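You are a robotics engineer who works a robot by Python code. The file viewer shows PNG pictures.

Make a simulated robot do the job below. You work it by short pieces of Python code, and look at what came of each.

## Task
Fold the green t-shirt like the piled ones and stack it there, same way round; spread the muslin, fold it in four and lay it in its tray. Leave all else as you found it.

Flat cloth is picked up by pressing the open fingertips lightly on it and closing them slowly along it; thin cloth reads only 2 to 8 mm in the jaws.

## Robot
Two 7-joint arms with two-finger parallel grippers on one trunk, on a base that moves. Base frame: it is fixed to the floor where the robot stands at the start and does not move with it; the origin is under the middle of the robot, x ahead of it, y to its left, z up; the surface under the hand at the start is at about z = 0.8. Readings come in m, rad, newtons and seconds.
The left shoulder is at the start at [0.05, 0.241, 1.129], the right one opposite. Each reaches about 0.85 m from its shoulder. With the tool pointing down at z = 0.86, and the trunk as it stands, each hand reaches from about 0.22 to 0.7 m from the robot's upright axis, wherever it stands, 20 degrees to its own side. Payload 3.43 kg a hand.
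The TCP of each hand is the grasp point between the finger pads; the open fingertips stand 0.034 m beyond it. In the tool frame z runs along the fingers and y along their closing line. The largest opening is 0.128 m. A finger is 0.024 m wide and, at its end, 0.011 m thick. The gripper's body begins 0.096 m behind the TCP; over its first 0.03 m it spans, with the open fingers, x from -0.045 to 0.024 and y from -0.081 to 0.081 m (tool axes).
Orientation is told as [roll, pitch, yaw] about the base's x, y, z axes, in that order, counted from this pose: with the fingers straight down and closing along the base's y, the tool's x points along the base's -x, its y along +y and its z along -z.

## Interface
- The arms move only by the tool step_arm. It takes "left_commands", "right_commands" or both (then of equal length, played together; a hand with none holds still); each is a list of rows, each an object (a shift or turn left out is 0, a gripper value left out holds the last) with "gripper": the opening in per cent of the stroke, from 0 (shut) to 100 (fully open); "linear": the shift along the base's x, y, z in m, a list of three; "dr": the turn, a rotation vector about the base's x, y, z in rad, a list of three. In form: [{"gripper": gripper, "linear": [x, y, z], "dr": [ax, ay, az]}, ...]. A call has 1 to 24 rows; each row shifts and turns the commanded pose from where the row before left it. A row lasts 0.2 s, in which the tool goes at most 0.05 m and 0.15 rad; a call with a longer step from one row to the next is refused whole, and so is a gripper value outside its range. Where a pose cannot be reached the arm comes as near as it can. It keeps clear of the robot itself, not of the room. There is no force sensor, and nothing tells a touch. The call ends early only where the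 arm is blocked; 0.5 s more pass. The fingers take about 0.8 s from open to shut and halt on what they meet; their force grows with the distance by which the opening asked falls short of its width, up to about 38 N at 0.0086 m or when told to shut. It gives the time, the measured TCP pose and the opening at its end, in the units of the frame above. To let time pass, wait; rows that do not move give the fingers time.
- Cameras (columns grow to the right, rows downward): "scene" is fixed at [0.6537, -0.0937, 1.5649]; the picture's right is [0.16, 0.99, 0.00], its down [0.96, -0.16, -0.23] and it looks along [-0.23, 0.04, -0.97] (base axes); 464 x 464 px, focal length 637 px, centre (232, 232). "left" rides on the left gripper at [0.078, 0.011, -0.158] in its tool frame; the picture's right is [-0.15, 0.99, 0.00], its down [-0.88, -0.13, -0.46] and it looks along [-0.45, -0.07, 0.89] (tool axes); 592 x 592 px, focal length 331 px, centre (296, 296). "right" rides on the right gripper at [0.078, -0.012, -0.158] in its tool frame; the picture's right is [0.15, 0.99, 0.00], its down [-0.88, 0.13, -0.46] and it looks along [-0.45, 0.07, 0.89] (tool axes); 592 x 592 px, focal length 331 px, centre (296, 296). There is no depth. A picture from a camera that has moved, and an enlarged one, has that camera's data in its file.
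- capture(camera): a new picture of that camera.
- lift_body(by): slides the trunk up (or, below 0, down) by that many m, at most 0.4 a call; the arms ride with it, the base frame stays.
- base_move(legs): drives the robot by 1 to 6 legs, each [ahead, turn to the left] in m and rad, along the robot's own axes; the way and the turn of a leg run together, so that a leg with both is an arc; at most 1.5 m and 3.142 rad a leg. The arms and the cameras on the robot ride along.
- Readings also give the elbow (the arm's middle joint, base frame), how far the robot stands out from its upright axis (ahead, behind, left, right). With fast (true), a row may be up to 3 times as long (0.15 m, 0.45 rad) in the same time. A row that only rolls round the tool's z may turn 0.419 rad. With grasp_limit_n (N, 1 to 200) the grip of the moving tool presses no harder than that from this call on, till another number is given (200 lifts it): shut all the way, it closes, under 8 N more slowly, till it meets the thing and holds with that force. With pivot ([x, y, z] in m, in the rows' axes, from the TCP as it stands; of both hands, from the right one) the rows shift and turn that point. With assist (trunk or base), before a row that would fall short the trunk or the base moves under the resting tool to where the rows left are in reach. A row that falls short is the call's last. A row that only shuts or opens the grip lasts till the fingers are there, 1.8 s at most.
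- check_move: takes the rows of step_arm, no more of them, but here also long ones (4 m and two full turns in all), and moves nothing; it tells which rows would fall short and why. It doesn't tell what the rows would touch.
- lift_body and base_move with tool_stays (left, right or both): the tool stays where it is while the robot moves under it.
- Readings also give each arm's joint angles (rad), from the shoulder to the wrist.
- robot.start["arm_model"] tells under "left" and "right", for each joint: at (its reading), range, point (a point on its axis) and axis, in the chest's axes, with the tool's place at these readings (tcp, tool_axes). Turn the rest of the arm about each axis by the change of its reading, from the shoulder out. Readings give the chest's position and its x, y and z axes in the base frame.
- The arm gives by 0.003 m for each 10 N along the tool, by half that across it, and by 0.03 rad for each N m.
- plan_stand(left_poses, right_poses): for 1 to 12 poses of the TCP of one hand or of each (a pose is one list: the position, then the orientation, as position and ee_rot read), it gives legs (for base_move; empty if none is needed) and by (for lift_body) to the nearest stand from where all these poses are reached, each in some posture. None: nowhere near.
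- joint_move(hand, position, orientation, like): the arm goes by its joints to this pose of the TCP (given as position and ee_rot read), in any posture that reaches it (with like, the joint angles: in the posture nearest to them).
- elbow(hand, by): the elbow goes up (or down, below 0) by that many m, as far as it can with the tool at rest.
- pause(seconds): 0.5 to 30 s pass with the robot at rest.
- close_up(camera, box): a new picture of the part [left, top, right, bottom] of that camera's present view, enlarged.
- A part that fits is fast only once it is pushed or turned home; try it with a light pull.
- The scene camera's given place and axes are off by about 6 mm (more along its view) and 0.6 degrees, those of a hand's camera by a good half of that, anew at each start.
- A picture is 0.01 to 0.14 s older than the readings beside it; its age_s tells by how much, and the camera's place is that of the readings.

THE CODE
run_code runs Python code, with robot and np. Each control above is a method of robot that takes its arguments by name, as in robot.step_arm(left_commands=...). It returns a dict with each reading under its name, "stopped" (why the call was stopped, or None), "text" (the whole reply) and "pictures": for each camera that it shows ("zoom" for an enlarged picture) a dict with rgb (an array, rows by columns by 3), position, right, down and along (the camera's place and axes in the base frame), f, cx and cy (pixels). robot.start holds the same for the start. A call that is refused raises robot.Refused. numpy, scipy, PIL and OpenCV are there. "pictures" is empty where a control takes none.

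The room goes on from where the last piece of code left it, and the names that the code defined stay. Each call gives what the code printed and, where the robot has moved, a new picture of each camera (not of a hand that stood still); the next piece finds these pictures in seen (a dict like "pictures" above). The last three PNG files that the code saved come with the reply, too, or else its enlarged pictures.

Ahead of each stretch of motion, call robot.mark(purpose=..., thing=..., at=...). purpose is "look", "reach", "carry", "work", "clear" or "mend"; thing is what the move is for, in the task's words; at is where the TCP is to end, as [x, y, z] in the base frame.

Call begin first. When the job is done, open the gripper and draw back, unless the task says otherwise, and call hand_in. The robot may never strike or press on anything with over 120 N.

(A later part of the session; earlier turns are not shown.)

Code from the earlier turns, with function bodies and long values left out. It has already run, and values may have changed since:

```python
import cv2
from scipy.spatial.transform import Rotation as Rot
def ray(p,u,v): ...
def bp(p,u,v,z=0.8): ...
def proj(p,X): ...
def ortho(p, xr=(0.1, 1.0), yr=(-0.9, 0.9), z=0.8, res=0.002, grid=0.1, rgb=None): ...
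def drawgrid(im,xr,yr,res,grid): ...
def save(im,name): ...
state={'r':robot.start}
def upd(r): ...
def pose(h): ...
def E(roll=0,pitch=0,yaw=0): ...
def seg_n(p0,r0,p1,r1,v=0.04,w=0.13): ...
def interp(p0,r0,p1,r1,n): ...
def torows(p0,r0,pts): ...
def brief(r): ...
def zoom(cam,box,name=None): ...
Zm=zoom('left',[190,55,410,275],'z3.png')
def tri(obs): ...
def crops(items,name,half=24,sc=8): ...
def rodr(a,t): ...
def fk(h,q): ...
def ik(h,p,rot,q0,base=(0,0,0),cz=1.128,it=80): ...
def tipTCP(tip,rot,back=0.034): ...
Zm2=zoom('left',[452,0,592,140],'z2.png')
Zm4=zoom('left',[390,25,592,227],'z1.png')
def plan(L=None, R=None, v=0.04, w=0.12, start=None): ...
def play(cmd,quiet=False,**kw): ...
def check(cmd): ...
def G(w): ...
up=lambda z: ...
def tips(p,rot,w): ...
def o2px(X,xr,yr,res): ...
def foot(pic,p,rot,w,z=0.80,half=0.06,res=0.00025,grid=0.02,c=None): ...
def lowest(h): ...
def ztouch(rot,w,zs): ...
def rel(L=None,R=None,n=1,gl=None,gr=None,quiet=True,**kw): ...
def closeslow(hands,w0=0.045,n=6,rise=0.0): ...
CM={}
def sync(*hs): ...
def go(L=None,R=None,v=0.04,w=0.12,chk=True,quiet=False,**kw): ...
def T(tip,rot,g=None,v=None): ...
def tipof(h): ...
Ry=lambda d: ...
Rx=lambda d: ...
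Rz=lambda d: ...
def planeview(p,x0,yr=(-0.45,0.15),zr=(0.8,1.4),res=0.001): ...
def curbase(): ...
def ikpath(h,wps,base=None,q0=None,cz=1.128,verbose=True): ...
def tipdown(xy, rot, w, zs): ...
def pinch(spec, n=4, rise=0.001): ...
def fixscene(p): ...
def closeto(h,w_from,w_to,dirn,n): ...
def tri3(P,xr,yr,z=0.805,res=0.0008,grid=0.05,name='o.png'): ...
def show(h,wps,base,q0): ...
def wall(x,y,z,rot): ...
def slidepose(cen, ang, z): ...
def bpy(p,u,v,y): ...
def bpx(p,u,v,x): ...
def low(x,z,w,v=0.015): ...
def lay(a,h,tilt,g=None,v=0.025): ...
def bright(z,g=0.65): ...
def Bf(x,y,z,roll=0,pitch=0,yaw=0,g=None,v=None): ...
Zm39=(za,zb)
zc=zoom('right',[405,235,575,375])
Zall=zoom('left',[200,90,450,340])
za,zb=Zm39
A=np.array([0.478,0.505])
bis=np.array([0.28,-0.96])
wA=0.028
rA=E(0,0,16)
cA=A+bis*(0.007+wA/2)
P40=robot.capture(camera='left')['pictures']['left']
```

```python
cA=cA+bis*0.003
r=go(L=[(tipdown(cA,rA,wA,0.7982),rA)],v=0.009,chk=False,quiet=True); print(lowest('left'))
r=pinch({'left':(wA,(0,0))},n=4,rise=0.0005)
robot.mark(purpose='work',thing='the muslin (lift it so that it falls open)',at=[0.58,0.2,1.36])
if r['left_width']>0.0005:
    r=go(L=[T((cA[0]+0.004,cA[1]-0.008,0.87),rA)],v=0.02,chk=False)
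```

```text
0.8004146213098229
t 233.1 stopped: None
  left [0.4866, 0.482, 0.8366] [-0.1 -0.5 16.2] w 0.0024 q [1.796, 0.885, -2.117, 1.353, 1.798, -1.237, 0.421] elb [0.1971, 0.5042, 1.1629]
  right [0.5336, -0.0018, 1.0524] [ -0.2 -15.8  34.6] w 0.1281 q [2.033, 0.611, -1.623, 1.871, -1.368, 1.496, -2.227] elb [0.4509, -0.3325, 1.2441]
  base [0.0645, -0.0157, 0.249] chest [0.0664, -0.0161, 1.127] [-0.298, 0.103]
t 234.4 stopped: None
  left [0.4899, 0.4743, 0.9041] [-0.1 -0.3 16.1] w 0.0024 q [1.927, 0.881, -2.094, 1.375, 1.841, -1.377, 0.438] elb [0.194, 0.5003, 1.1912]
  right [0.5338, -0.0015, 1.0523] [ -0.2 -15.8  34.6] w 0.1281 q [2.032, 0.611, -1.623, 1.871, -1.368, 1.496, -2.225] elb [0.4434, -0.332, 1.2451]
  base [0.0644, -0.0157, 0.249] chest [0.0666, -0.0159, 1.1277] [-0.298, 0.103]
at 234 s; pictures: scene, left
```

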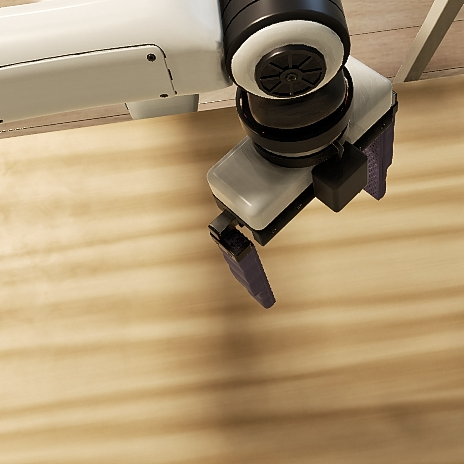

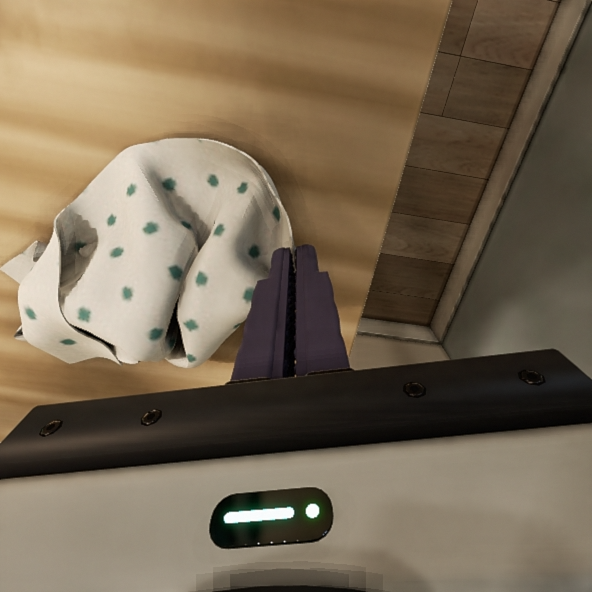

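```python
WL=[T((0.53,0.42,1.05),E(0,-18,12)),T((0.57,0.32,1.22),E(0,-38,8)),T((0.60,0.17,1.35),E(0,-55,0))]
WR=[T((0.52,-0.08,1.0),E(0,-25,42)),T((0.50,-0.16,0.99),E(0,-38,52)),T((0.48,-0.22,0.98),E(0,-50,62))]
r=go(L=WL,R=WR,v=0.03,w=0.1)
```

```text
21 rows: right hand would fall short: row 15, 16, 17, 18, 19, 20, 21 (row 15: joint 7 at its end (1 is at the shoulder); short by 0.004 m and 0.017 rad; another posture of the arm reaches the last pose; with assist the robot looks for a place from which the rows are in reach)
at 234 s; pictures: scene
```

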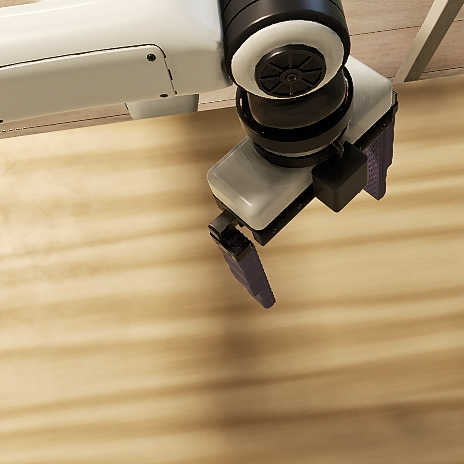

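```python
for yaw,roll in((55,-25),(50,-30),(45,-40)):
    WR=[T((0.53,-0.08,1.0),E(0,-25,38)*Rz(roll/3)),T((0.52,-0.15,0.99),E(0,-38,46)*Rz(roll*2/3)),T((0.51,-0.20,0.98),E(0,-50,yaw)*Rz(roll))]
    r=go(L=WL,R=WR,v=0.03,w=0.1)
    if r: break
```

```text
21 rows: every row is in reach
t 239.1 stopped: None
  left [0.5709, 0.1689, 1.3718] [  0.  -55.5   0. ] w 0.0023 q [2.562, 0.38, -1.702, 1.356, 1.752, -1.297, 0.803] elb [0.1887, 0.3611, 1.3736]
  right [0.4943, -0.2215, 1.0018] [ 26.8 -44.1  19.3] w 0.1281 q [1.944, 1.983, -1.738, 2.414, -1.288, 0.955, -3.023] elb [0.1533, -0.5433, 1.0844]
  base [0.0644, -0.0157, 0.249] chest [0.0665, -0.0158, 1.1272] [-0.298, 0.103]
at 239 s; pictures: scene, right, left
```

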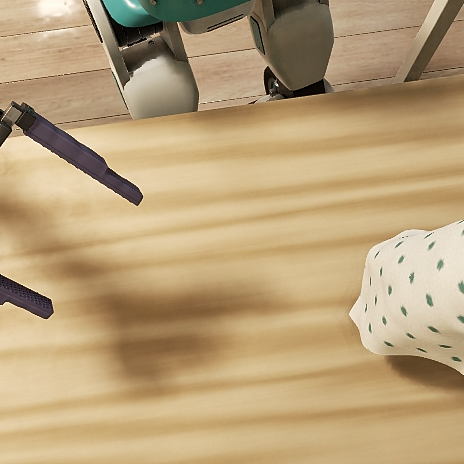

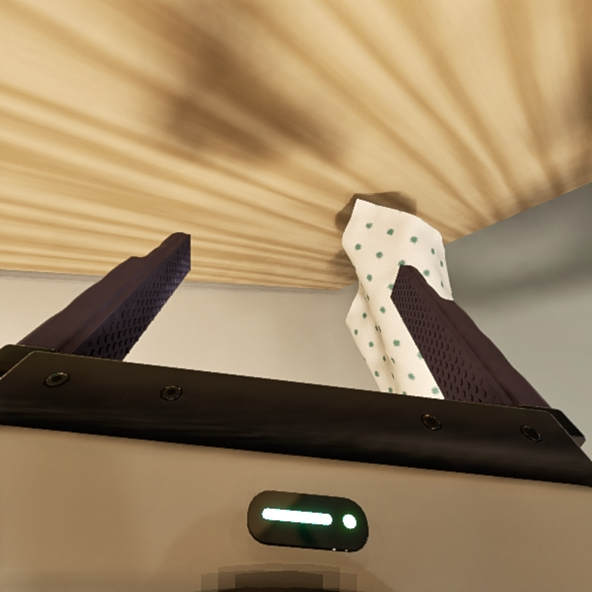

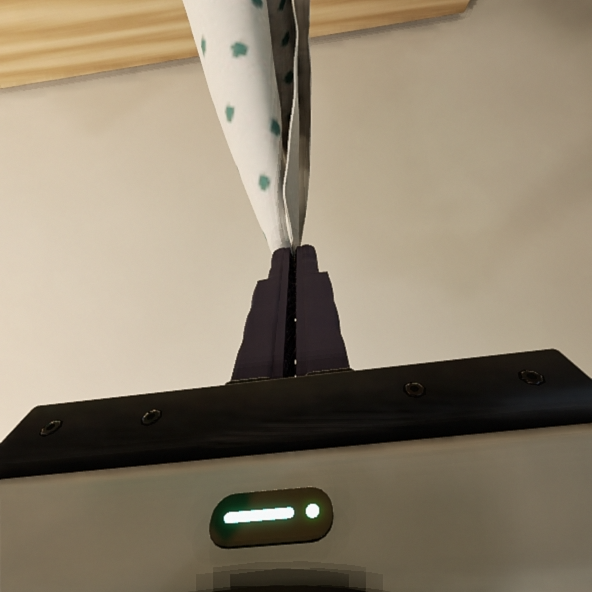

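```python
from PIL import Image
P={}
for c in ['scene','left','right']:
    r=robot.capture(camera=c); P[c]=r['pictures'][c]
    Image.fromarray(P[c]['rgb']).resize((928,928),Image.LANCZOS).save(f'/tmp/{c}.png')
print(r['text'])
```

```text
taken
at 244 s; pictures: scene.png, left.png, right.png
```

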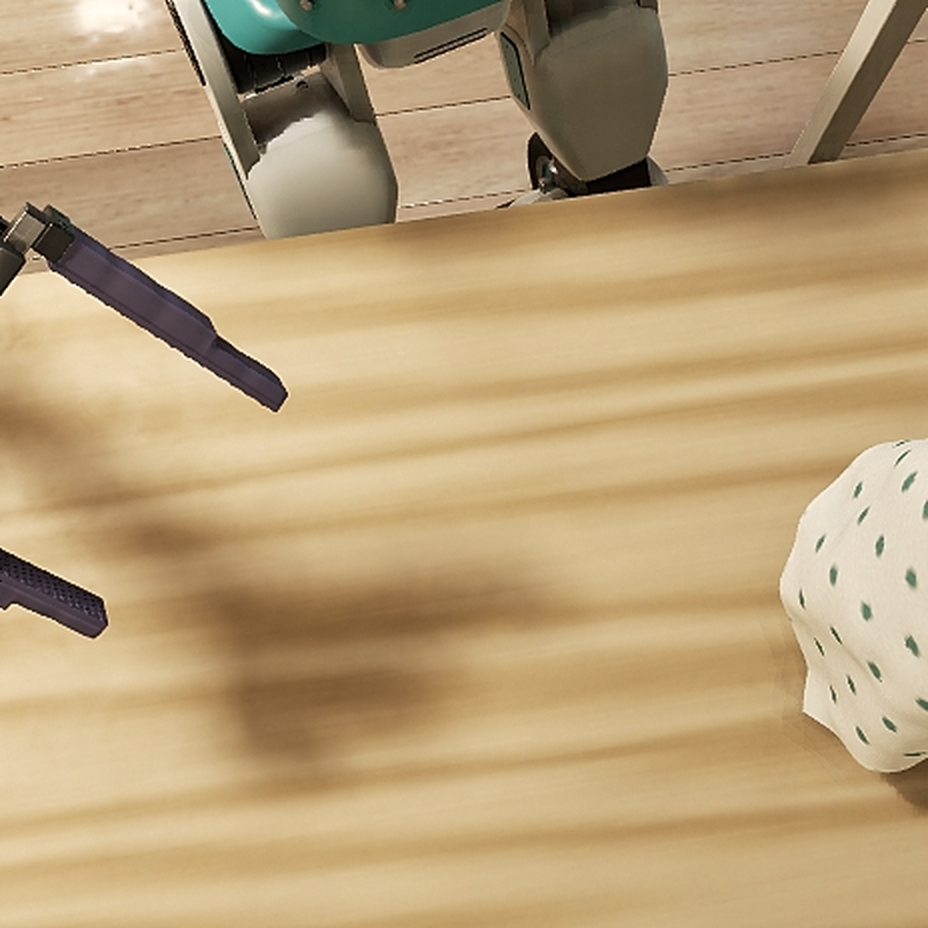

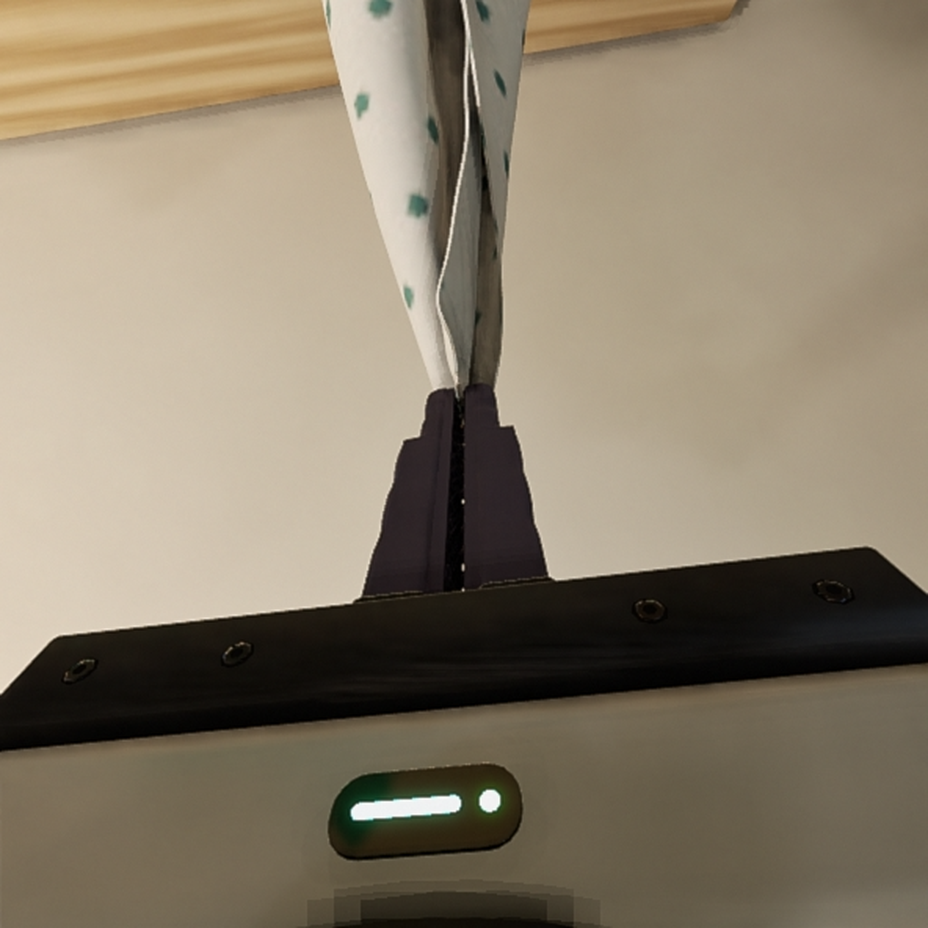

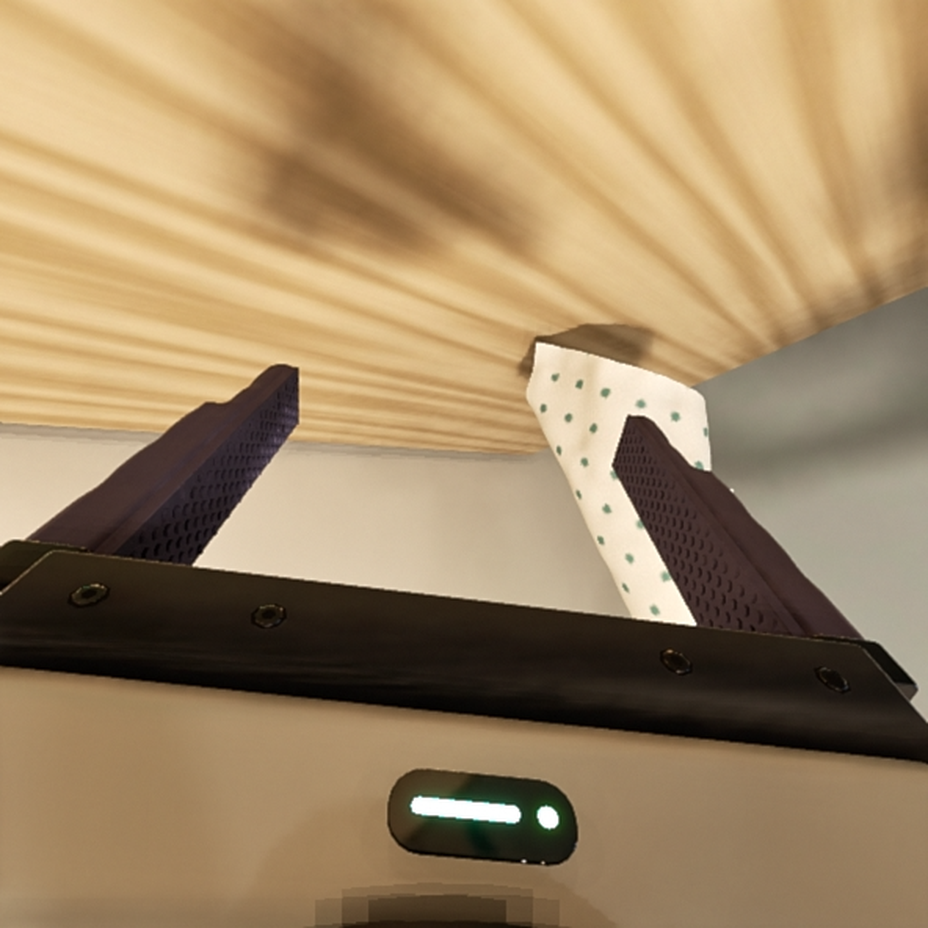

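```python
z1=zoom('right',[300,180,500,380],'/tmp/a.png')
z2=zoom('scene',[300,190,464,420],'/tmp/b.png')
r=robot.capture(camera='right'); P2=r['pictures']['right']
print(r['text'])
print(np.abs(P2['rgb'].astype(int)-P['right']['rgb']).mean())
for k in ['position','right','down','along']: print(k,P2[k], P['left'][k])
print(tri([(P2,343,218),(fixscene(P['scene']),402,356)]))
print(state['r']['text'])
```

```text
taken
5.671386124299976
position [ 0.3783 -0.3502  1.0456] [0.3962 0.1817 1.399 ]
right [-0.6829  0.6972  0.2184] [0.0821 0.9893 0.1211]
down [0.3217 0.0185 0.9466] [ 0.1265 -0.1308  0.9833]
along [ 0.6559  0.7167 -0.237 ] [ 0.9886 -0.0653 -0.1359]
(array([0.6472, 0.1097, 0.8044]), [[2.6, -0.4], [-1.6, 3.4]])
t: 239.1
left_position: [0.5709, 0.1689, 1.3718]
left_ee_rot: [0.0, -0.968, 0.0]
left_width: 0.0023
left_joint angles: [2.562, 0.38, -1.702, 1.356, 1.752, -1.297, 0.803]
left_elbow: [0.1887, 0.3611, 1.3736]
right_position: [0.4943, -0.2215, 1.0018]
right_ee_rot: [0.468, -0.769, 0.337]
right_width: 0.1281
right_joint angles: [1.944, 1.983, -1.738, 2.414, -1.288, 0.955, -3.023]
right_elbow: [0.1533, -0.5433, 1.0844]
left joints allow a turn about the tool's z of: [3.665, -2.443]
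right joints allow a turn about the tool's z of: [6.109, 0.0]
trunk travel left (down, up): [-0.298, 0.103]
robot x, y, heading: [0.0644, -0.0157, 0.249]
stands out: [0.57, 0.28, 0.404, 0.594]
chest position: [0.0665, -0.0158, 1.1272]
chest axes: [[0.9684, 0.2492, 0.0], [-0.2492, 0.9684, -0.0001], [0.0, 0.0001, 1.0]]
at 246 s; pictures: a.png, b.png
```

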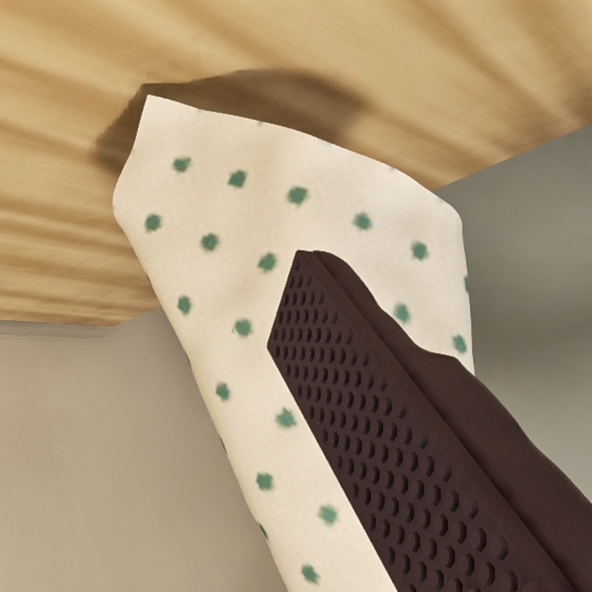

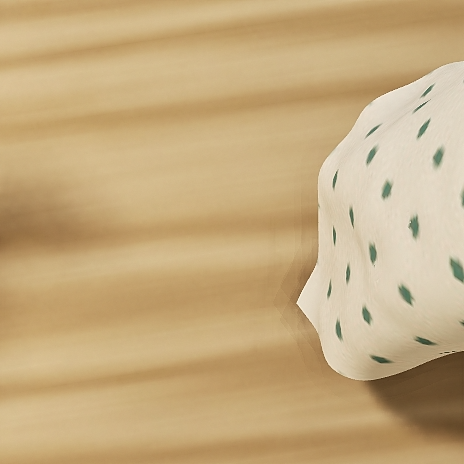

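```python
r=robot.pause(seconds=5)
ims=[]
for i in range(4):
    p=robot.capture(camera='right')['pictures']['right']; ims.append(p['rgb'][170:420,290:500])
save(cv2.resize(np.hstack(ims),None,fx=1.6,fy=1.6,interpolation=cv2.INTER_CUBIC),'/tmp/a.png')
ims=[]
for i in range(4):
    p=robot.capture(camera='scene')['pictures']['scene']; ims.append(p['rgb'][170:420,300:464])
save(cv2.resize(np.hstack(ims),None,fx=2,fy=2,interpolation=cv2.INTER_CUBIC),'/tmp/b.png')
```

```text
at 250 s; pictures: scene, a.png, b.png
```

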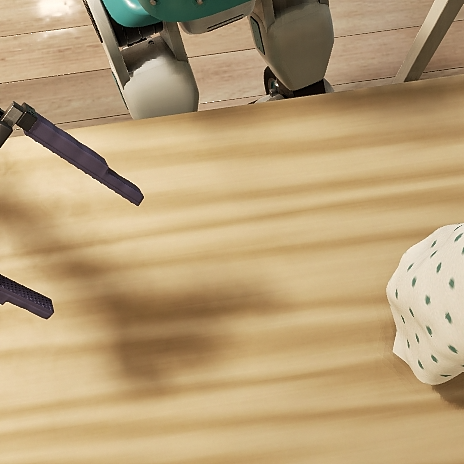

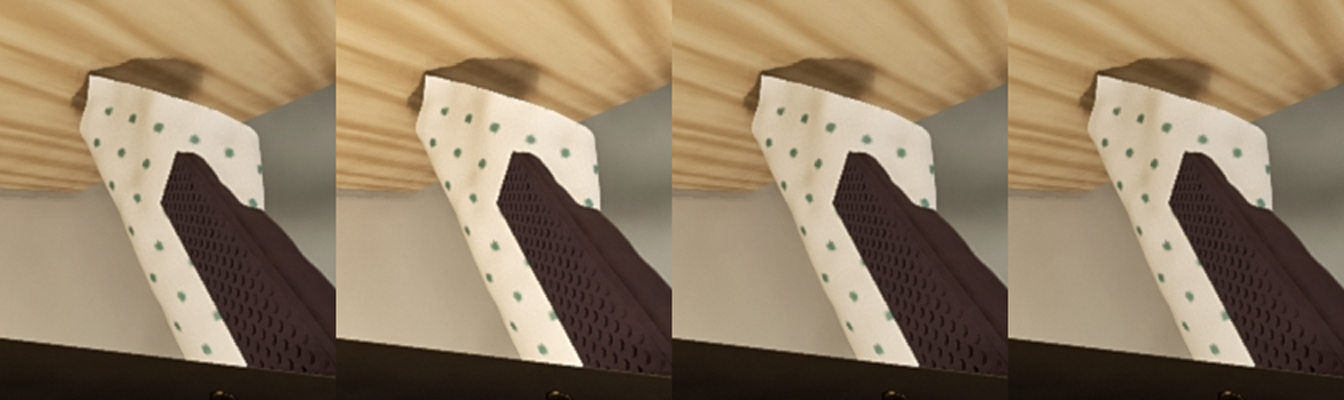

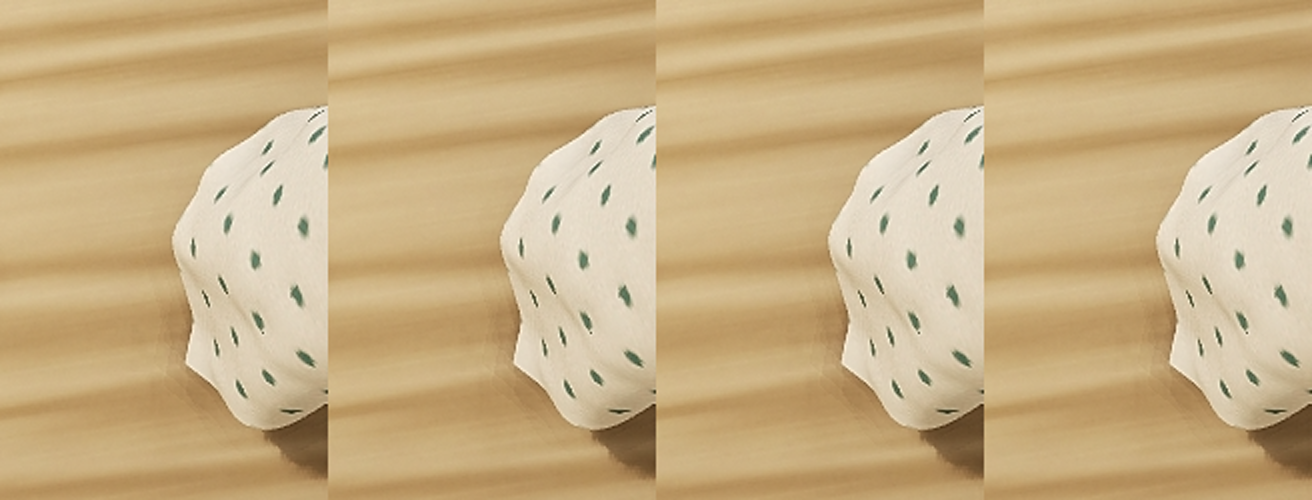

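```python
z1=zoom('left',[180,0,400,270]); save(cv2.resize(bright(z1,0.8),None,fx=1.6,fy=1.6,interpolation=cv2.INTER_CUBIC),'/tmp/a.png')
z2=zoom('right',[310,190,490,400]); save(cv2.resize(z2['rgb'],None,fx=1.5,fy=1.5,interpolation=cv2.INTER_CUBIC),'/tmp/b.png')
z3=zoom('scene',[340,210,464,400]); save(cv2.resize(z3['rgb'],None,fx=2,fy=2,interpolation=cv2.INTER_CUBIC),'/tmp/c.png')
print(z1['rgb'].shape,z2['rgb'].shape,z3['rgb'].shape)
```

```text
(592, 592, 3) (592, 592, 3) (464, 464, 3)
at 250 s; pictures: a.png, b.png, c.png
```

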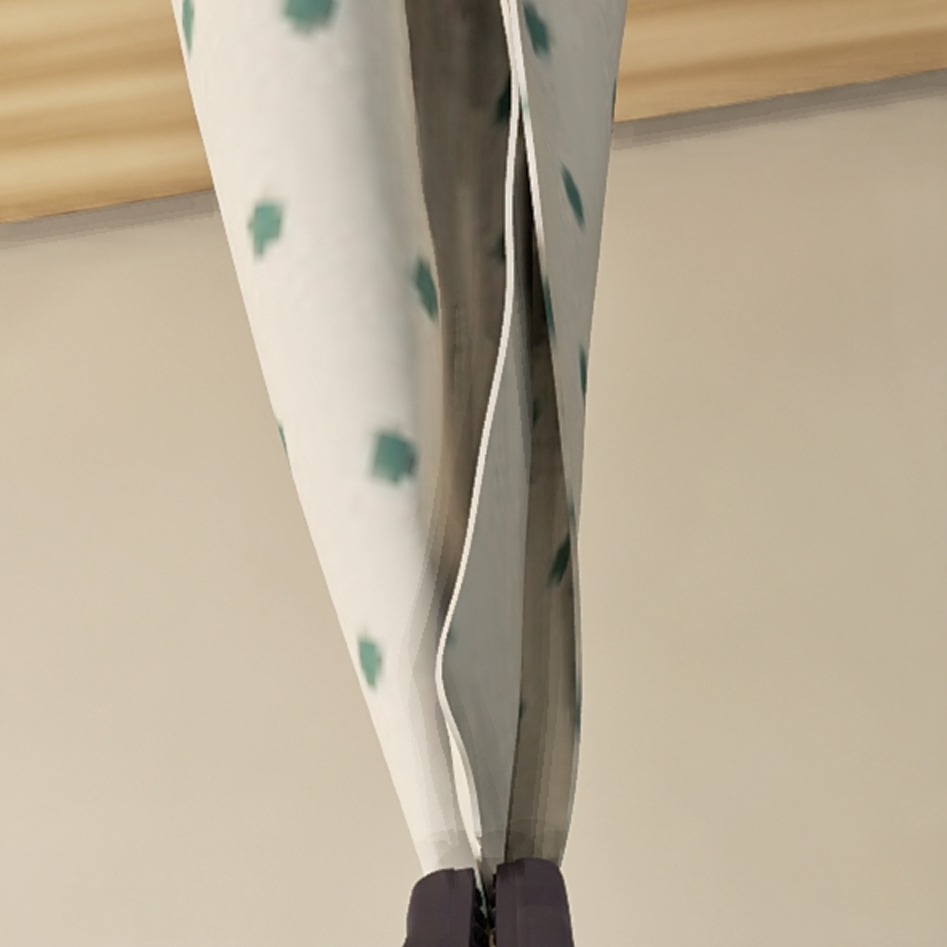

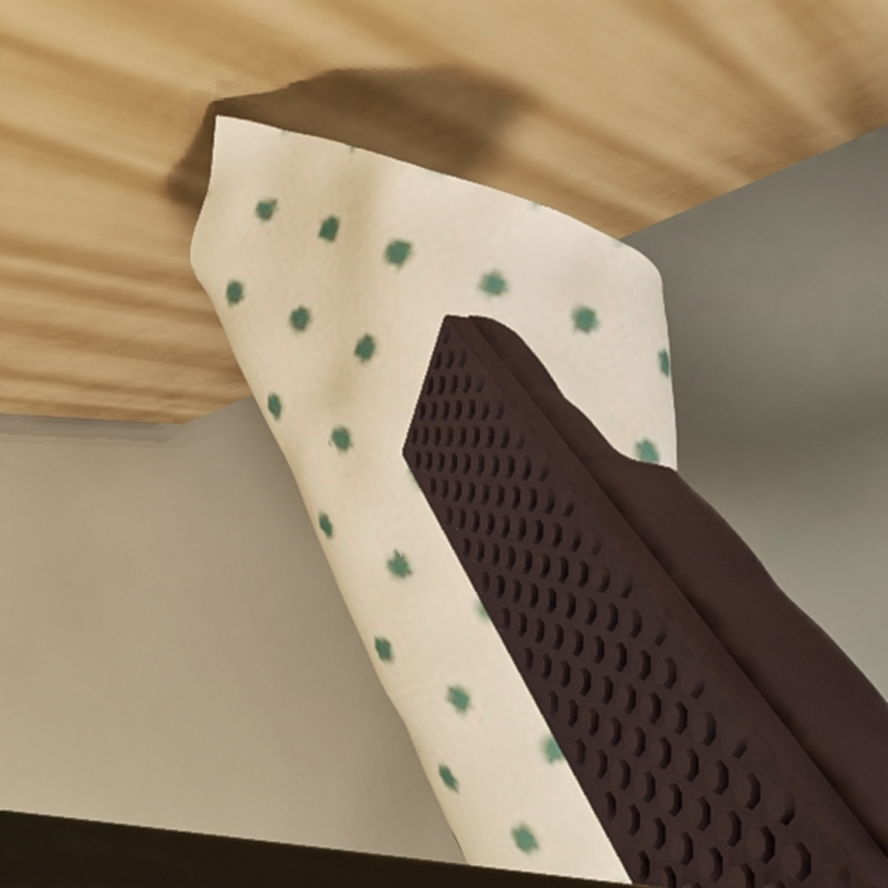

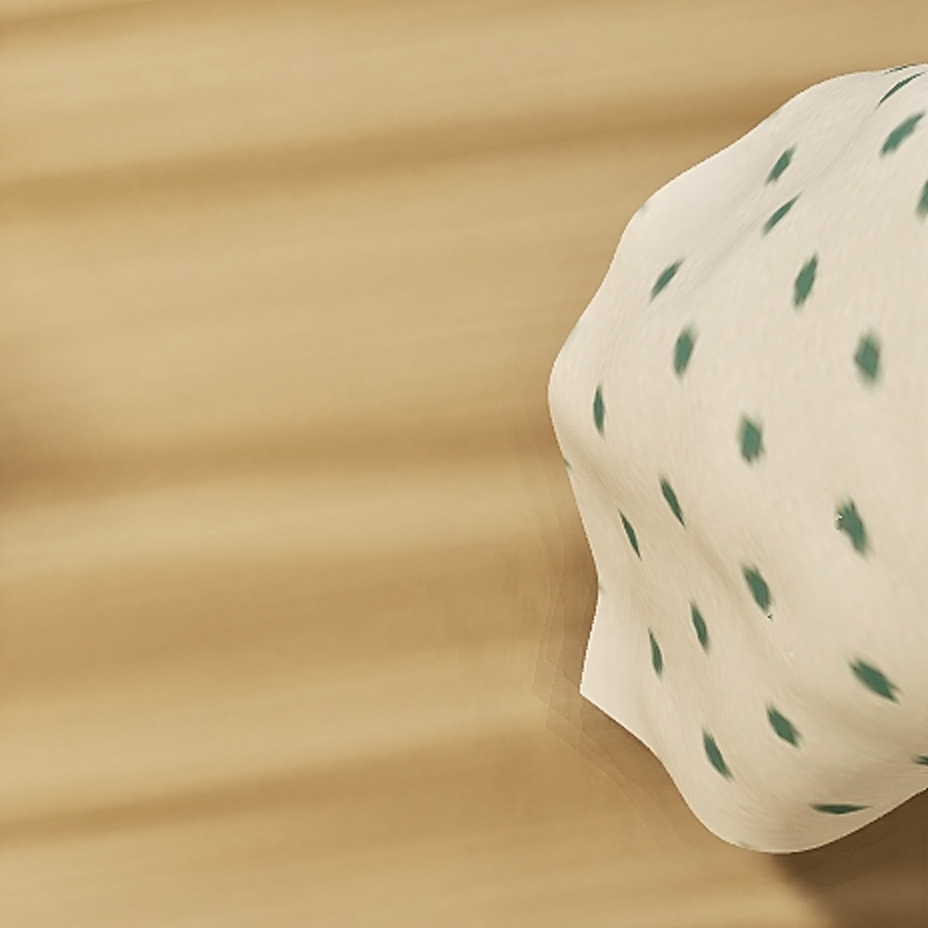

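```python
def side(az,tilt=80,spin=0): return Rz(az-90)*Rx(tilt)*E(0,0,-90)*Rz(spin)
print(np.round(side(70).as_matrix(),2))
Lw=[T([0.61,0.15,1.355],E(0,-55,0)*Rz(-55)),T([0.62,0.13,1.36],E(0,-55,0)*Rz(-110))]
print(np.degrees((pose('right')[1].inv()*side(75)).as_rotvec()))
Rw=[T([0.53,-0.18,0.98],E(0,-62,65)*Rz(75),G(0.10)),T([0.55,-0.15,0.98],side(75),G(0.07))]
ikpath('left',Lw); ikpath('right',Rw)
cmd=plan(Lw,Rw,0.04,0.10,start=CM); print(len(cmd['left_commands'])); print(check(cmd))
```

```text
[[-0.06  0.94 -0.34]
 [-0.16 -0.34 -0.93]
 [-0.98 -0.    0.17]]
[  33.02293926   31.74662101 -140.64307942]
  left [0.58 0.15 1.37] err 0.000 [ 2.53  0.31 -1.66  1.28  1.72 -1.32 -0.15] elb [0.21 0.35 1.37] wr [0.39 0.15 1.51]
  left [0.59 0.13 1.38] err 0.000 [ 2.5   0.23 -1.62  1.2   1.7  -1.35 -1.12] elb [0.22 0.33 1.37] wr [0.4  0.13 1.51]
  right [ 0.52 -0.21  1.  ] err 0.161 [ 2.3   1.35 -2.57  2.51 -2.86  0.54 -3.  ] elb [ 0.32 -0.51  1.17] wr [ 0.4  -0.23  1.08]
  right [ 0.54 -0.18  0.99] err 0.314 [ 2.91 -0.4  -2.57  2.51 -2.86  0.96 -3.  ] elb [ 0.22 -0.09  1.4 ] wr [ 0.31 -0.06  1.11]
39
39 rows: right hand would fall short: row 1, 2, 3, 4, 5, 6, 7, 8, 9, 10, 11, 12, 13, 14, 15, 16, 17 (row 1: joint 1, 7 at its end (1 is at the shoulder); short by 0.002 m and 0.105 rad; another posture of the arm reaches the last pose; with assist the robot looks for a place from which the rows are in reach)
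False
at 250 s; pictures: scene
```

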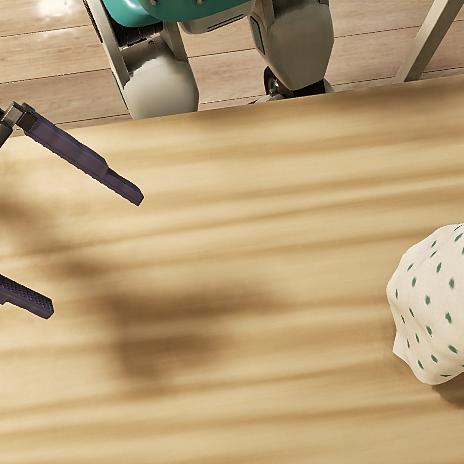

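```python
robot.mark(purpose='work',thing='muslin',at=[0.60,0.04,1.37])
r=upd(robot.base_move(legs=[[0.0,-0.249]])); brief(r); sync()
print(r['text'])
tl=tipof('left'); tr=tipof('right'); print(tl,tr)
Lw=[T(tl+[0.015,0.015,0.005],E(0,-55,-10)*Rz(50)),T(tl+[0.03,0.03,0.01],E(0,-55,-6)*Rz(98))]
Rw=[T([0.49,-0.23,0.98],E(0,-65,50)*Rz(-102),G(0.10)),T([0.53,-0.14,0.98],side(60),G(0.07))]
ikpath('left',Lw); ikpath('right',Rw)
cmd=plan(Lw,Rw,0.04,0.14,start=CM); print(len(cmd['left_commands'])); print(check(cmd))
```

```text
t 252.1 stopped: None
  left [0.6008, 0.0404, 1.3706] [  0.1 -55.3 -14.2] w 0.0023 q [2.56, 0.382, -1.7, 1.361, 1.751, -1.297, 0.806] elb [0.2806, 0.325, 1.3755]
  right [0.4306, -0.3209, 1.0029] [ 26.9 -44.1   4.9] w 0.1281 q [1.981, 1.983, -1.768, 2.414, -1.3, 0.967, -3.012] elb [0.0233, -0.5487, 1.0823]
  base [0.0646, -0.0164, 0.003] chest [0.0665, -0.0161, 1.1279] [-0.299, 0.102]
t: 252.1
left_position: [0.6008, 0.0404, 1.3706]
left_ee_rot: [0.001, -0.966, -0.247]
left_width: 0.0023
left_joint angles: [2.56, 0.382, -1.7, 1.361, 1.751, -1.297, 0.806]
left_elbow: [0.2806, 0.325, 1.3755]
right_position: [0.4306, -0.3209, 1.0029]
right_ee_rot: [0.469, -0.769, 0.085]
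right_width: 0.1281
right_joint angles: [1.981, 1.983, -1.768, 2.414, -1.3, 0.967, -3.012]
right_elbow: [0.0233, -0.5487, 1.0823]
trunk travel left (down, up): [-0.299, 0.102]
robot x, y, heading: [0.0646, -0.0164, 0.003]
stands out: [0.57, 0.28, 0.404, 0.595]
chest position: [0.0665, -0.0161, 1.1279]
chest axes: [[1.0, 0.0039, 0.0], [-0.0039, 1.0, 0.0002], [0.0, -0.0002, 1.0]]
[0.62792846 0.03359466 1.3512678 ] [ 0.45031026 -0.30379708  0.9811056 ]
  left [0.62 0.05 1.38] err 0.000 [ 2.59  0.35 -1.77  1.29  1.77 -1.3   1.68] elb [0.28 0.31 1.38] wr [0.43 0.09 1.51]
  left [0.63 0.07 1.38] err 0.000 [ 2.61  0.31 -1.84  1.22  1.79 -1.3   2.52] elb [0.27 0.3  1.38] wr [0.44 0.09 1.52]
  right [ 0.47 -0.25  0.99] err 0.000 [ 1.87  1.8  -1.97  2.36 -1.1   0.5  -2.03] elb [ 0.07 -0.56  1.11] wr [ 0.33 -0.42  1.09]
  right [ 0.51 -0.17  0.99] err 0.000 [ 1.54  1.42 -1.91  2.18  0.21  0.27 -2.06] elb [ 0.18 -0.56  1.12] wr [ 0.4  -0.37  1.03]
20
20 rows: every row is in reach
True
at 252 s; pictures: scene, right, left
```

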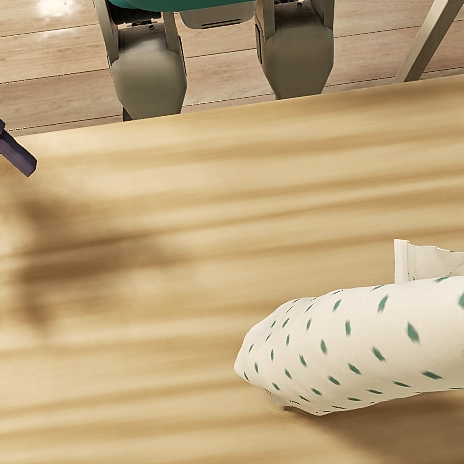

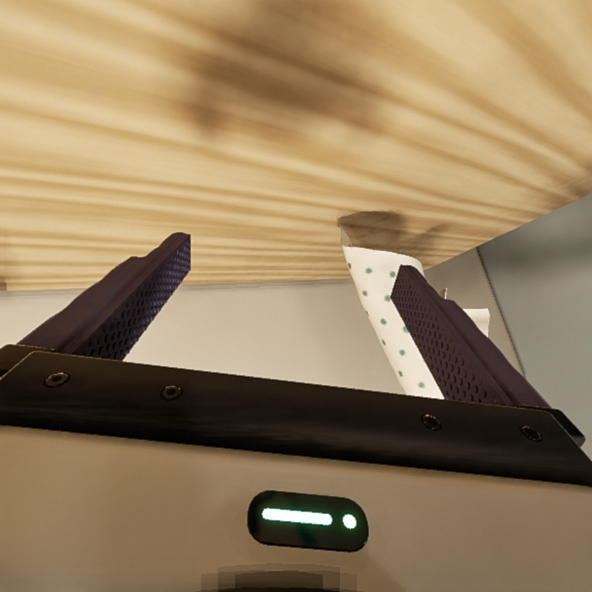

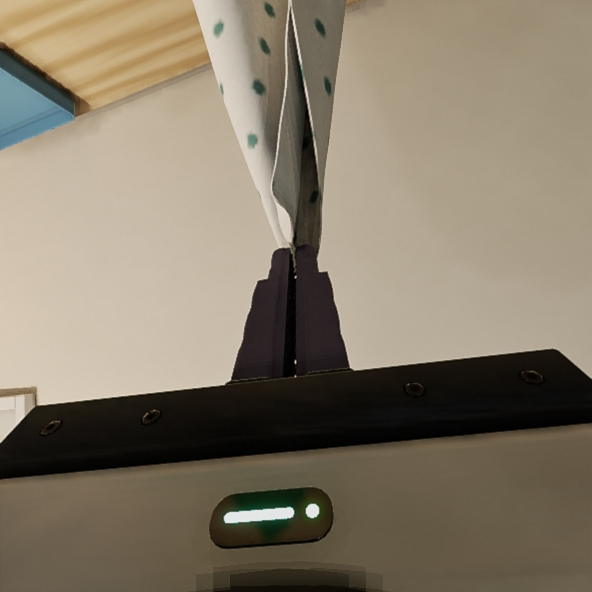

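```python
r=upd(robot.pause(seconds=6))
P={c:robot.capture(camera=c)['pictures'][c] for c in ['scene','right','left']}
z2=zoom('right',[360,220,560,420]); save(cv2.resize(z2['rgb'],None,fx=1.5,fy=1.5,interpolation=cv2.INTER_CUBIC),'/tmp/b.png')
z3=zoom('scene',[284,200,464,380]); save(cv2.resize(z3['rgb'],None,fx=2,fy=2,interpolation=cv2.INTER_CUBIC),'/tmp/c.png')
save(cv2.resize(P['scene']['rgb'],None,fx=2,fy=2,interpolation=cv2.INTER_CUBIC),'/tmp/a.png')
```

```text
at 262 s; pictures: scene, b.png, c.png, a.png
```

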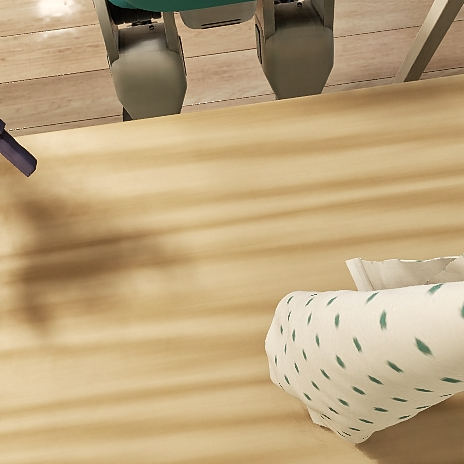

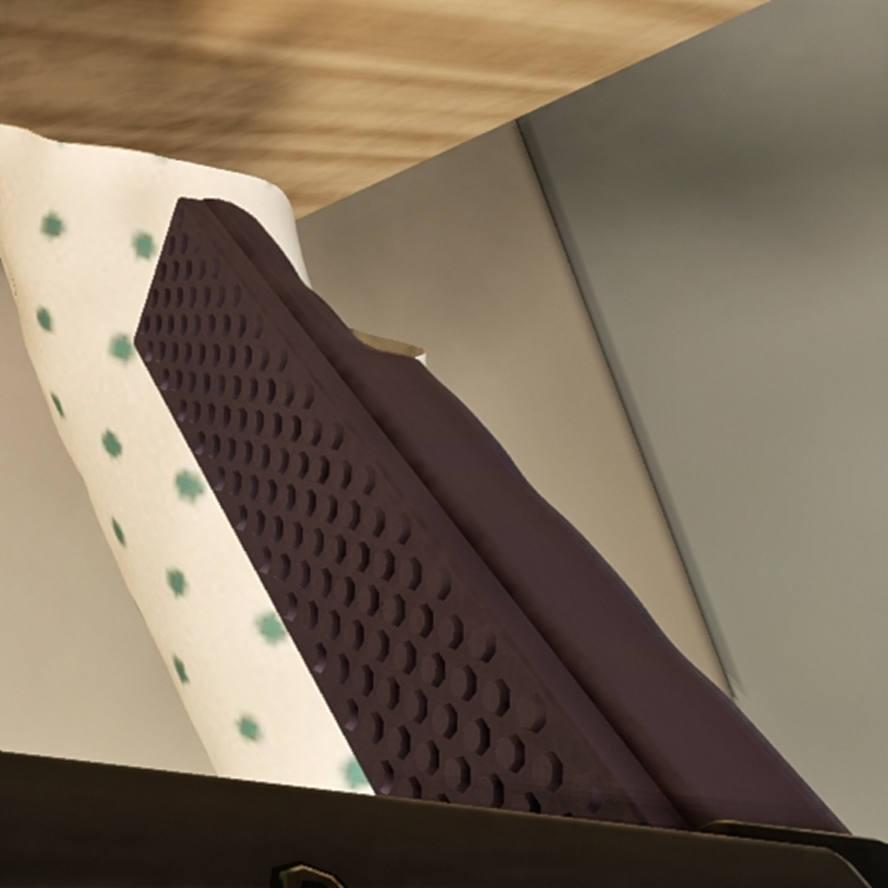

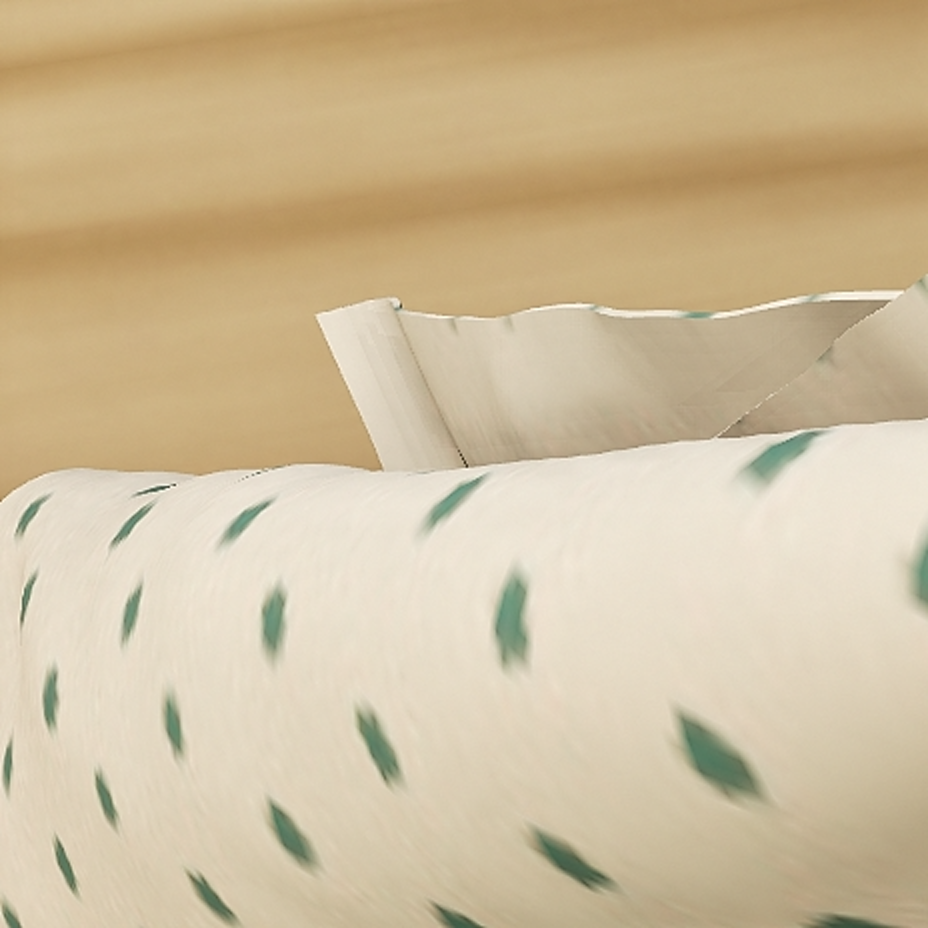

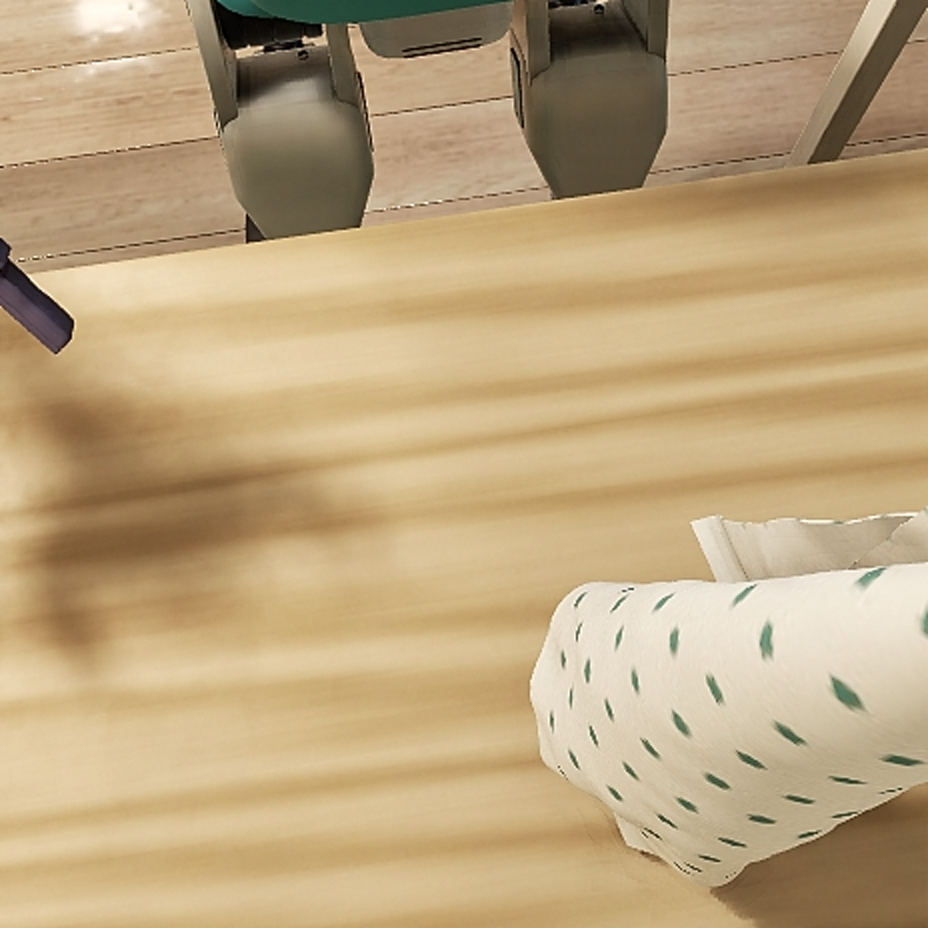

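```python
S=fixscene(P['scene'])
B,e=tri([(fixscene(z3),316/2,315/2),(z2,424/1.5,348/1.5)]); print(B,e)
print('lower edge dir', [np.round(bp(fixscene(z3),383/2,468/2,z),3) for z in (B[2],B[2]-0.02)])
print('bulge', [np.round(bp(S,u/2,v/2,z),3) for u,v,z in [(585,583,0.89),(630,582,0.92),(700,582,0.98),(760,580,1.03)]])
print('A',tipof('left'),np.linalg.norm(tipof('left')-B))
print('C',bp(S,622/2,842/2,0.805))
for az in (25,35,45):
  for tilt in (70,85):
    d=side(az,tilt).apply([0,0,-1])
    Rw=[T([0.45,-0.2,0.99],E(0,-62,38)*Rz(-102)),T(B-0.10*d+[0,0,0.012],side(az,tilt)),T(B+0.02*d+[0,0,0.012],side(az,tilt))]
    print(az,tilt); ikpath('right',Rw)
```

```text
[0.556  0.028  0.9889] [[-5.6, 12.6], [11.5, -0.7]]
lower edge dir [array([0.581, 0.037, 0.989]), array([0.578, 0.041, 0.969])]
bulge [array([ 0.559, -0.01 ,  0.89 ]), array([0.566, 0.009, 0.92 ]), array([0.579, 0.031, 0.98 ]), array([0.587, 0.046, 1.03 ])]
A [0.62802846 0.03379466 1.3511678 ] 0.3694044289077788
C [ 0.69835934 -0.006839    0.805     ]
25 70
  right [ 0.43 -0.22  1.01] err 0.041 [ 2.14  1.85 -2.11  2.51 -1.52  0.63 -1.45] elb [ 0.07 -0.56  1.08] wr [ 0.31 -0.38  1.12]
  right [ 0.44 -0.03  1.05] err 0.037 [ 1.86  0.31 -1.71  2.51 -2.58  1.68  1.87] elb [ 0.41 -0.33  1.21] wr [ 0.26 -0.08  1.14]
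  right [0.54 0.02 1.01] err 0.000 [ 1.77  0.37 -1.9   2.26 -2.86  1.34  1.83] elb [ 0.41 -0.35  1.18] wr [ 0.34 -0.07  1.09]
25 85
  right [ 0.43 -0.22  1.01] err 0.041 [ 2.14  1.85 -2.11  2.51 -1.52  0.63 -1.45] elb [ 0.07 -0.56  1.08] wr [ 0.31 -0.38  1.12]
  right [ 0.44 -0.03  1.01] err 0.031 [ 1.44  0.29 -2.08  2.51 -0.41 -1.91 -1.34] elb [ 0.42 -0.33  1.08] wr [ 0.23 -0.1   1.01]
  right [0.54 0.02 1.  ] err 0.000 [ 1.55  0.37 -1.96  2.26 -0.21 -1.47 -1.28] elb [ 0.41 -0.35  1.11] wr [ 0.33 -0.08  1.02]
35 70
  right [ 0.43 -0.22  1.01] err 0.041 [ 2.14  1.85 -2.11  2.51 -1.52  0.63 -1.45] elb [ 0.07 -0.56  1.08] wr [ 0.31 -0.38  1.12]
  right [ 0.45 -0.04  1.05] err 0.047 [ 1.95  0.71 -1.83  2.51 -2.62  1.06  1.61] elb [ 0.35 -0.44  1.21] wr [ 0.32 -0.15  1.15]
  right [0.55 0.02 1.01] err 0.005 [ 1.33  0.57 -1.47  2.27 -2.86  1.15  1.27] elb [ 0.38 -0.41  1.06] wr [ 0.37 -0.11  1.09]
35 85
  right [ 0.43 -0.22  1.01] err 0.041 [ 2.14  1.85 -2.11  2.51 -1.52  0.63 -1.45] elb [ 0.07 -0.56  1.08] wr [ 0.31 -0.38  1.12]
  right [ 0.45 -0.05  1.01] err 0.040 [ 1.82  0.44 -2.5   2.51 -0.6  -1.54 -0.92] elb [ 0.4  -0.38  1.18] wr [ 0.28 -0.17  0.99]
  right [0.54 0.02 1.  ] err 0.000 [ 1.91  0.33 -2.31  2.27 -0.28 -1.28 -0.89] elb [ 0.4  -0.34  1.21] wr [ 0.35 -0.11  1.02]
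45 70
  right [ 0.43 -0.22  1.01] err 0.041 [ 2.14  1.85 -2.11  2.51 -1.52  0.63 -1.45] elb [ 0.07 -0.56  1.08] wr [ 0.31 -0.38  1.12]
  right [ 0.47 -0.06  1.05] err 0.025 [ 1.85  1.04 -1.84  2.51 -2.62  0.64  1.29] elb [ 0.29 -0.51  1.17] wr [ 0.34 -0.22  1.13]
  right [0.55 0.02 1.01] err 0.000 [ 1.56  0.68 -1.71  2.25 -2.86  0.8   1.38] elb [ 0.37 -0.44  1.12] wr [ 0.39 -0.14  1.09]
45 85
  right [ 0.43 -0.22  1.01] err 0.041 [ 2.14  1.85 -2.11  2.51 -1.52  0.63 -1.45] elb [ 0.07 -0.56  1.08] wr [ 0.31 -0.38  1.12]
  right [ 0.46 -0.07  1.01] err 0.020 [ 1.88  0.92 -2.45  2.51 -0.81 -0.89 -0.94] elb [ 0.31 -0.5   1.17] wr [ 0.32 -0.24  1.02]
  right [0.55 0.02 1.  ] err 0.000 [ 1.83  0.53 -2.25  2.24 -0.49 -0.96 -0.93] elb [ 0.39 -0.4   1.19] wr [ 0.38 -0.15  1.02]
at 262 s; pictures: none, as the robot has not moved
```

```python
def sm(h,wps,n,ease=True):
    # resample a waypoint list to n rows, eased at both ends
    pts=[CM[h]]+[(np.array(w[0],float),w[1]) for w in wps]; gs=[w[2] if len(w)>2 else None for w in wps]
    ds=[max(np.linalg.norm(b[0]-a[0])/0.05,(b[1]*a[1].inv()).magnitude()/0.15,1e-6) for a,b in zip(pts,pts[1:])]
    cs=np.r_[0,np.cumsum(ds)]; out=[]
    for i in range(1,n+1):
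        u=i/n; s=(u*u*(3-2*u) if ease else u)*cs[-1]
        k=min(np.searchsorted(cs,s-1e-9)-1,len(ds)-1); k=max(k,0); f=(s-cs[k])/ds[k]
        a,b=pts[k],pts[k+1]
        out.append((a[0]+(b[0]-a[0])*f,Rot.from_rotvec((b[1]*a[1].inv()).as_rotvec()*f)*a[1],gs[k]))
    return out
Lw=[T([0.685,0.06,1.362],E(0,-55,-8)*Rz(40))]
Rw=[T([0.52,-0.21,0.99],E(0,-67,50)*Rz(-102),G(0.09)),T([0.58,-0.085,1.0],side(60,82),G(0.06))]
ikpath('left',Lw); ikpath('right',Rw)
robot.mark(purpose='reach',thing='muslin',at=Rw[-1][0].tolist())
r=go(sm('left',Lw,20),sm('right',Rw,20,False),v=0.049,w=0.149)
if r:
    r=upd(robot.pause(seconds=3))
```

```text
left [0.66 0.06 1.38] err 0.000 [ 2.52  0.28 -1.78  1.11  1.75 -1.29  1.42] elb [0.3  0.29 1.37] wr [0.47 0.09 1.52]
  right [ 0.5  -0.23  1.  ] err 0.000 [ 1.87  1.66 -1.98  2.31 -1.13  0.39 -1.95] elb [ 0.11 -0.57  1.12] wr [ 0.36 -0.4   1.1 ]
  right [ 0.56 -0.11  1.  ] err 0.000 [ 1.28  1.19 -1.54  2.07 -0.1   0.15 -1.71] elb [ 0.25 -0.54  1.09] wr [ 0.45 -0.32  1.04]
20 rows: every row is in reach
t 266.0 stopped: None
  left [0.6569, 0.0623, 1.3811] [-42.7 -39.   47.7] w 0.0022 q [2.517, 0.278, -1.773, 1.107, 1.738, -1.297, 1.419] elb [0.3007, 0.2927, 1.3726]
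  right [0.5646, -0.1137, 1.0047] [  -1.4   82.2 -121.5] w 0.0599 q [1.297, 1.187, -1.567, 2.072, 0.0, 0.14, -1.799] elb [0.2469, -0.5365, 1.0872]
  base [0.0646, -0.0164, 0.003] chest [0.0665, -0.016, 1.1279] [-0.299, 0.102]
at 269 s; pictures: scene, right, left
```

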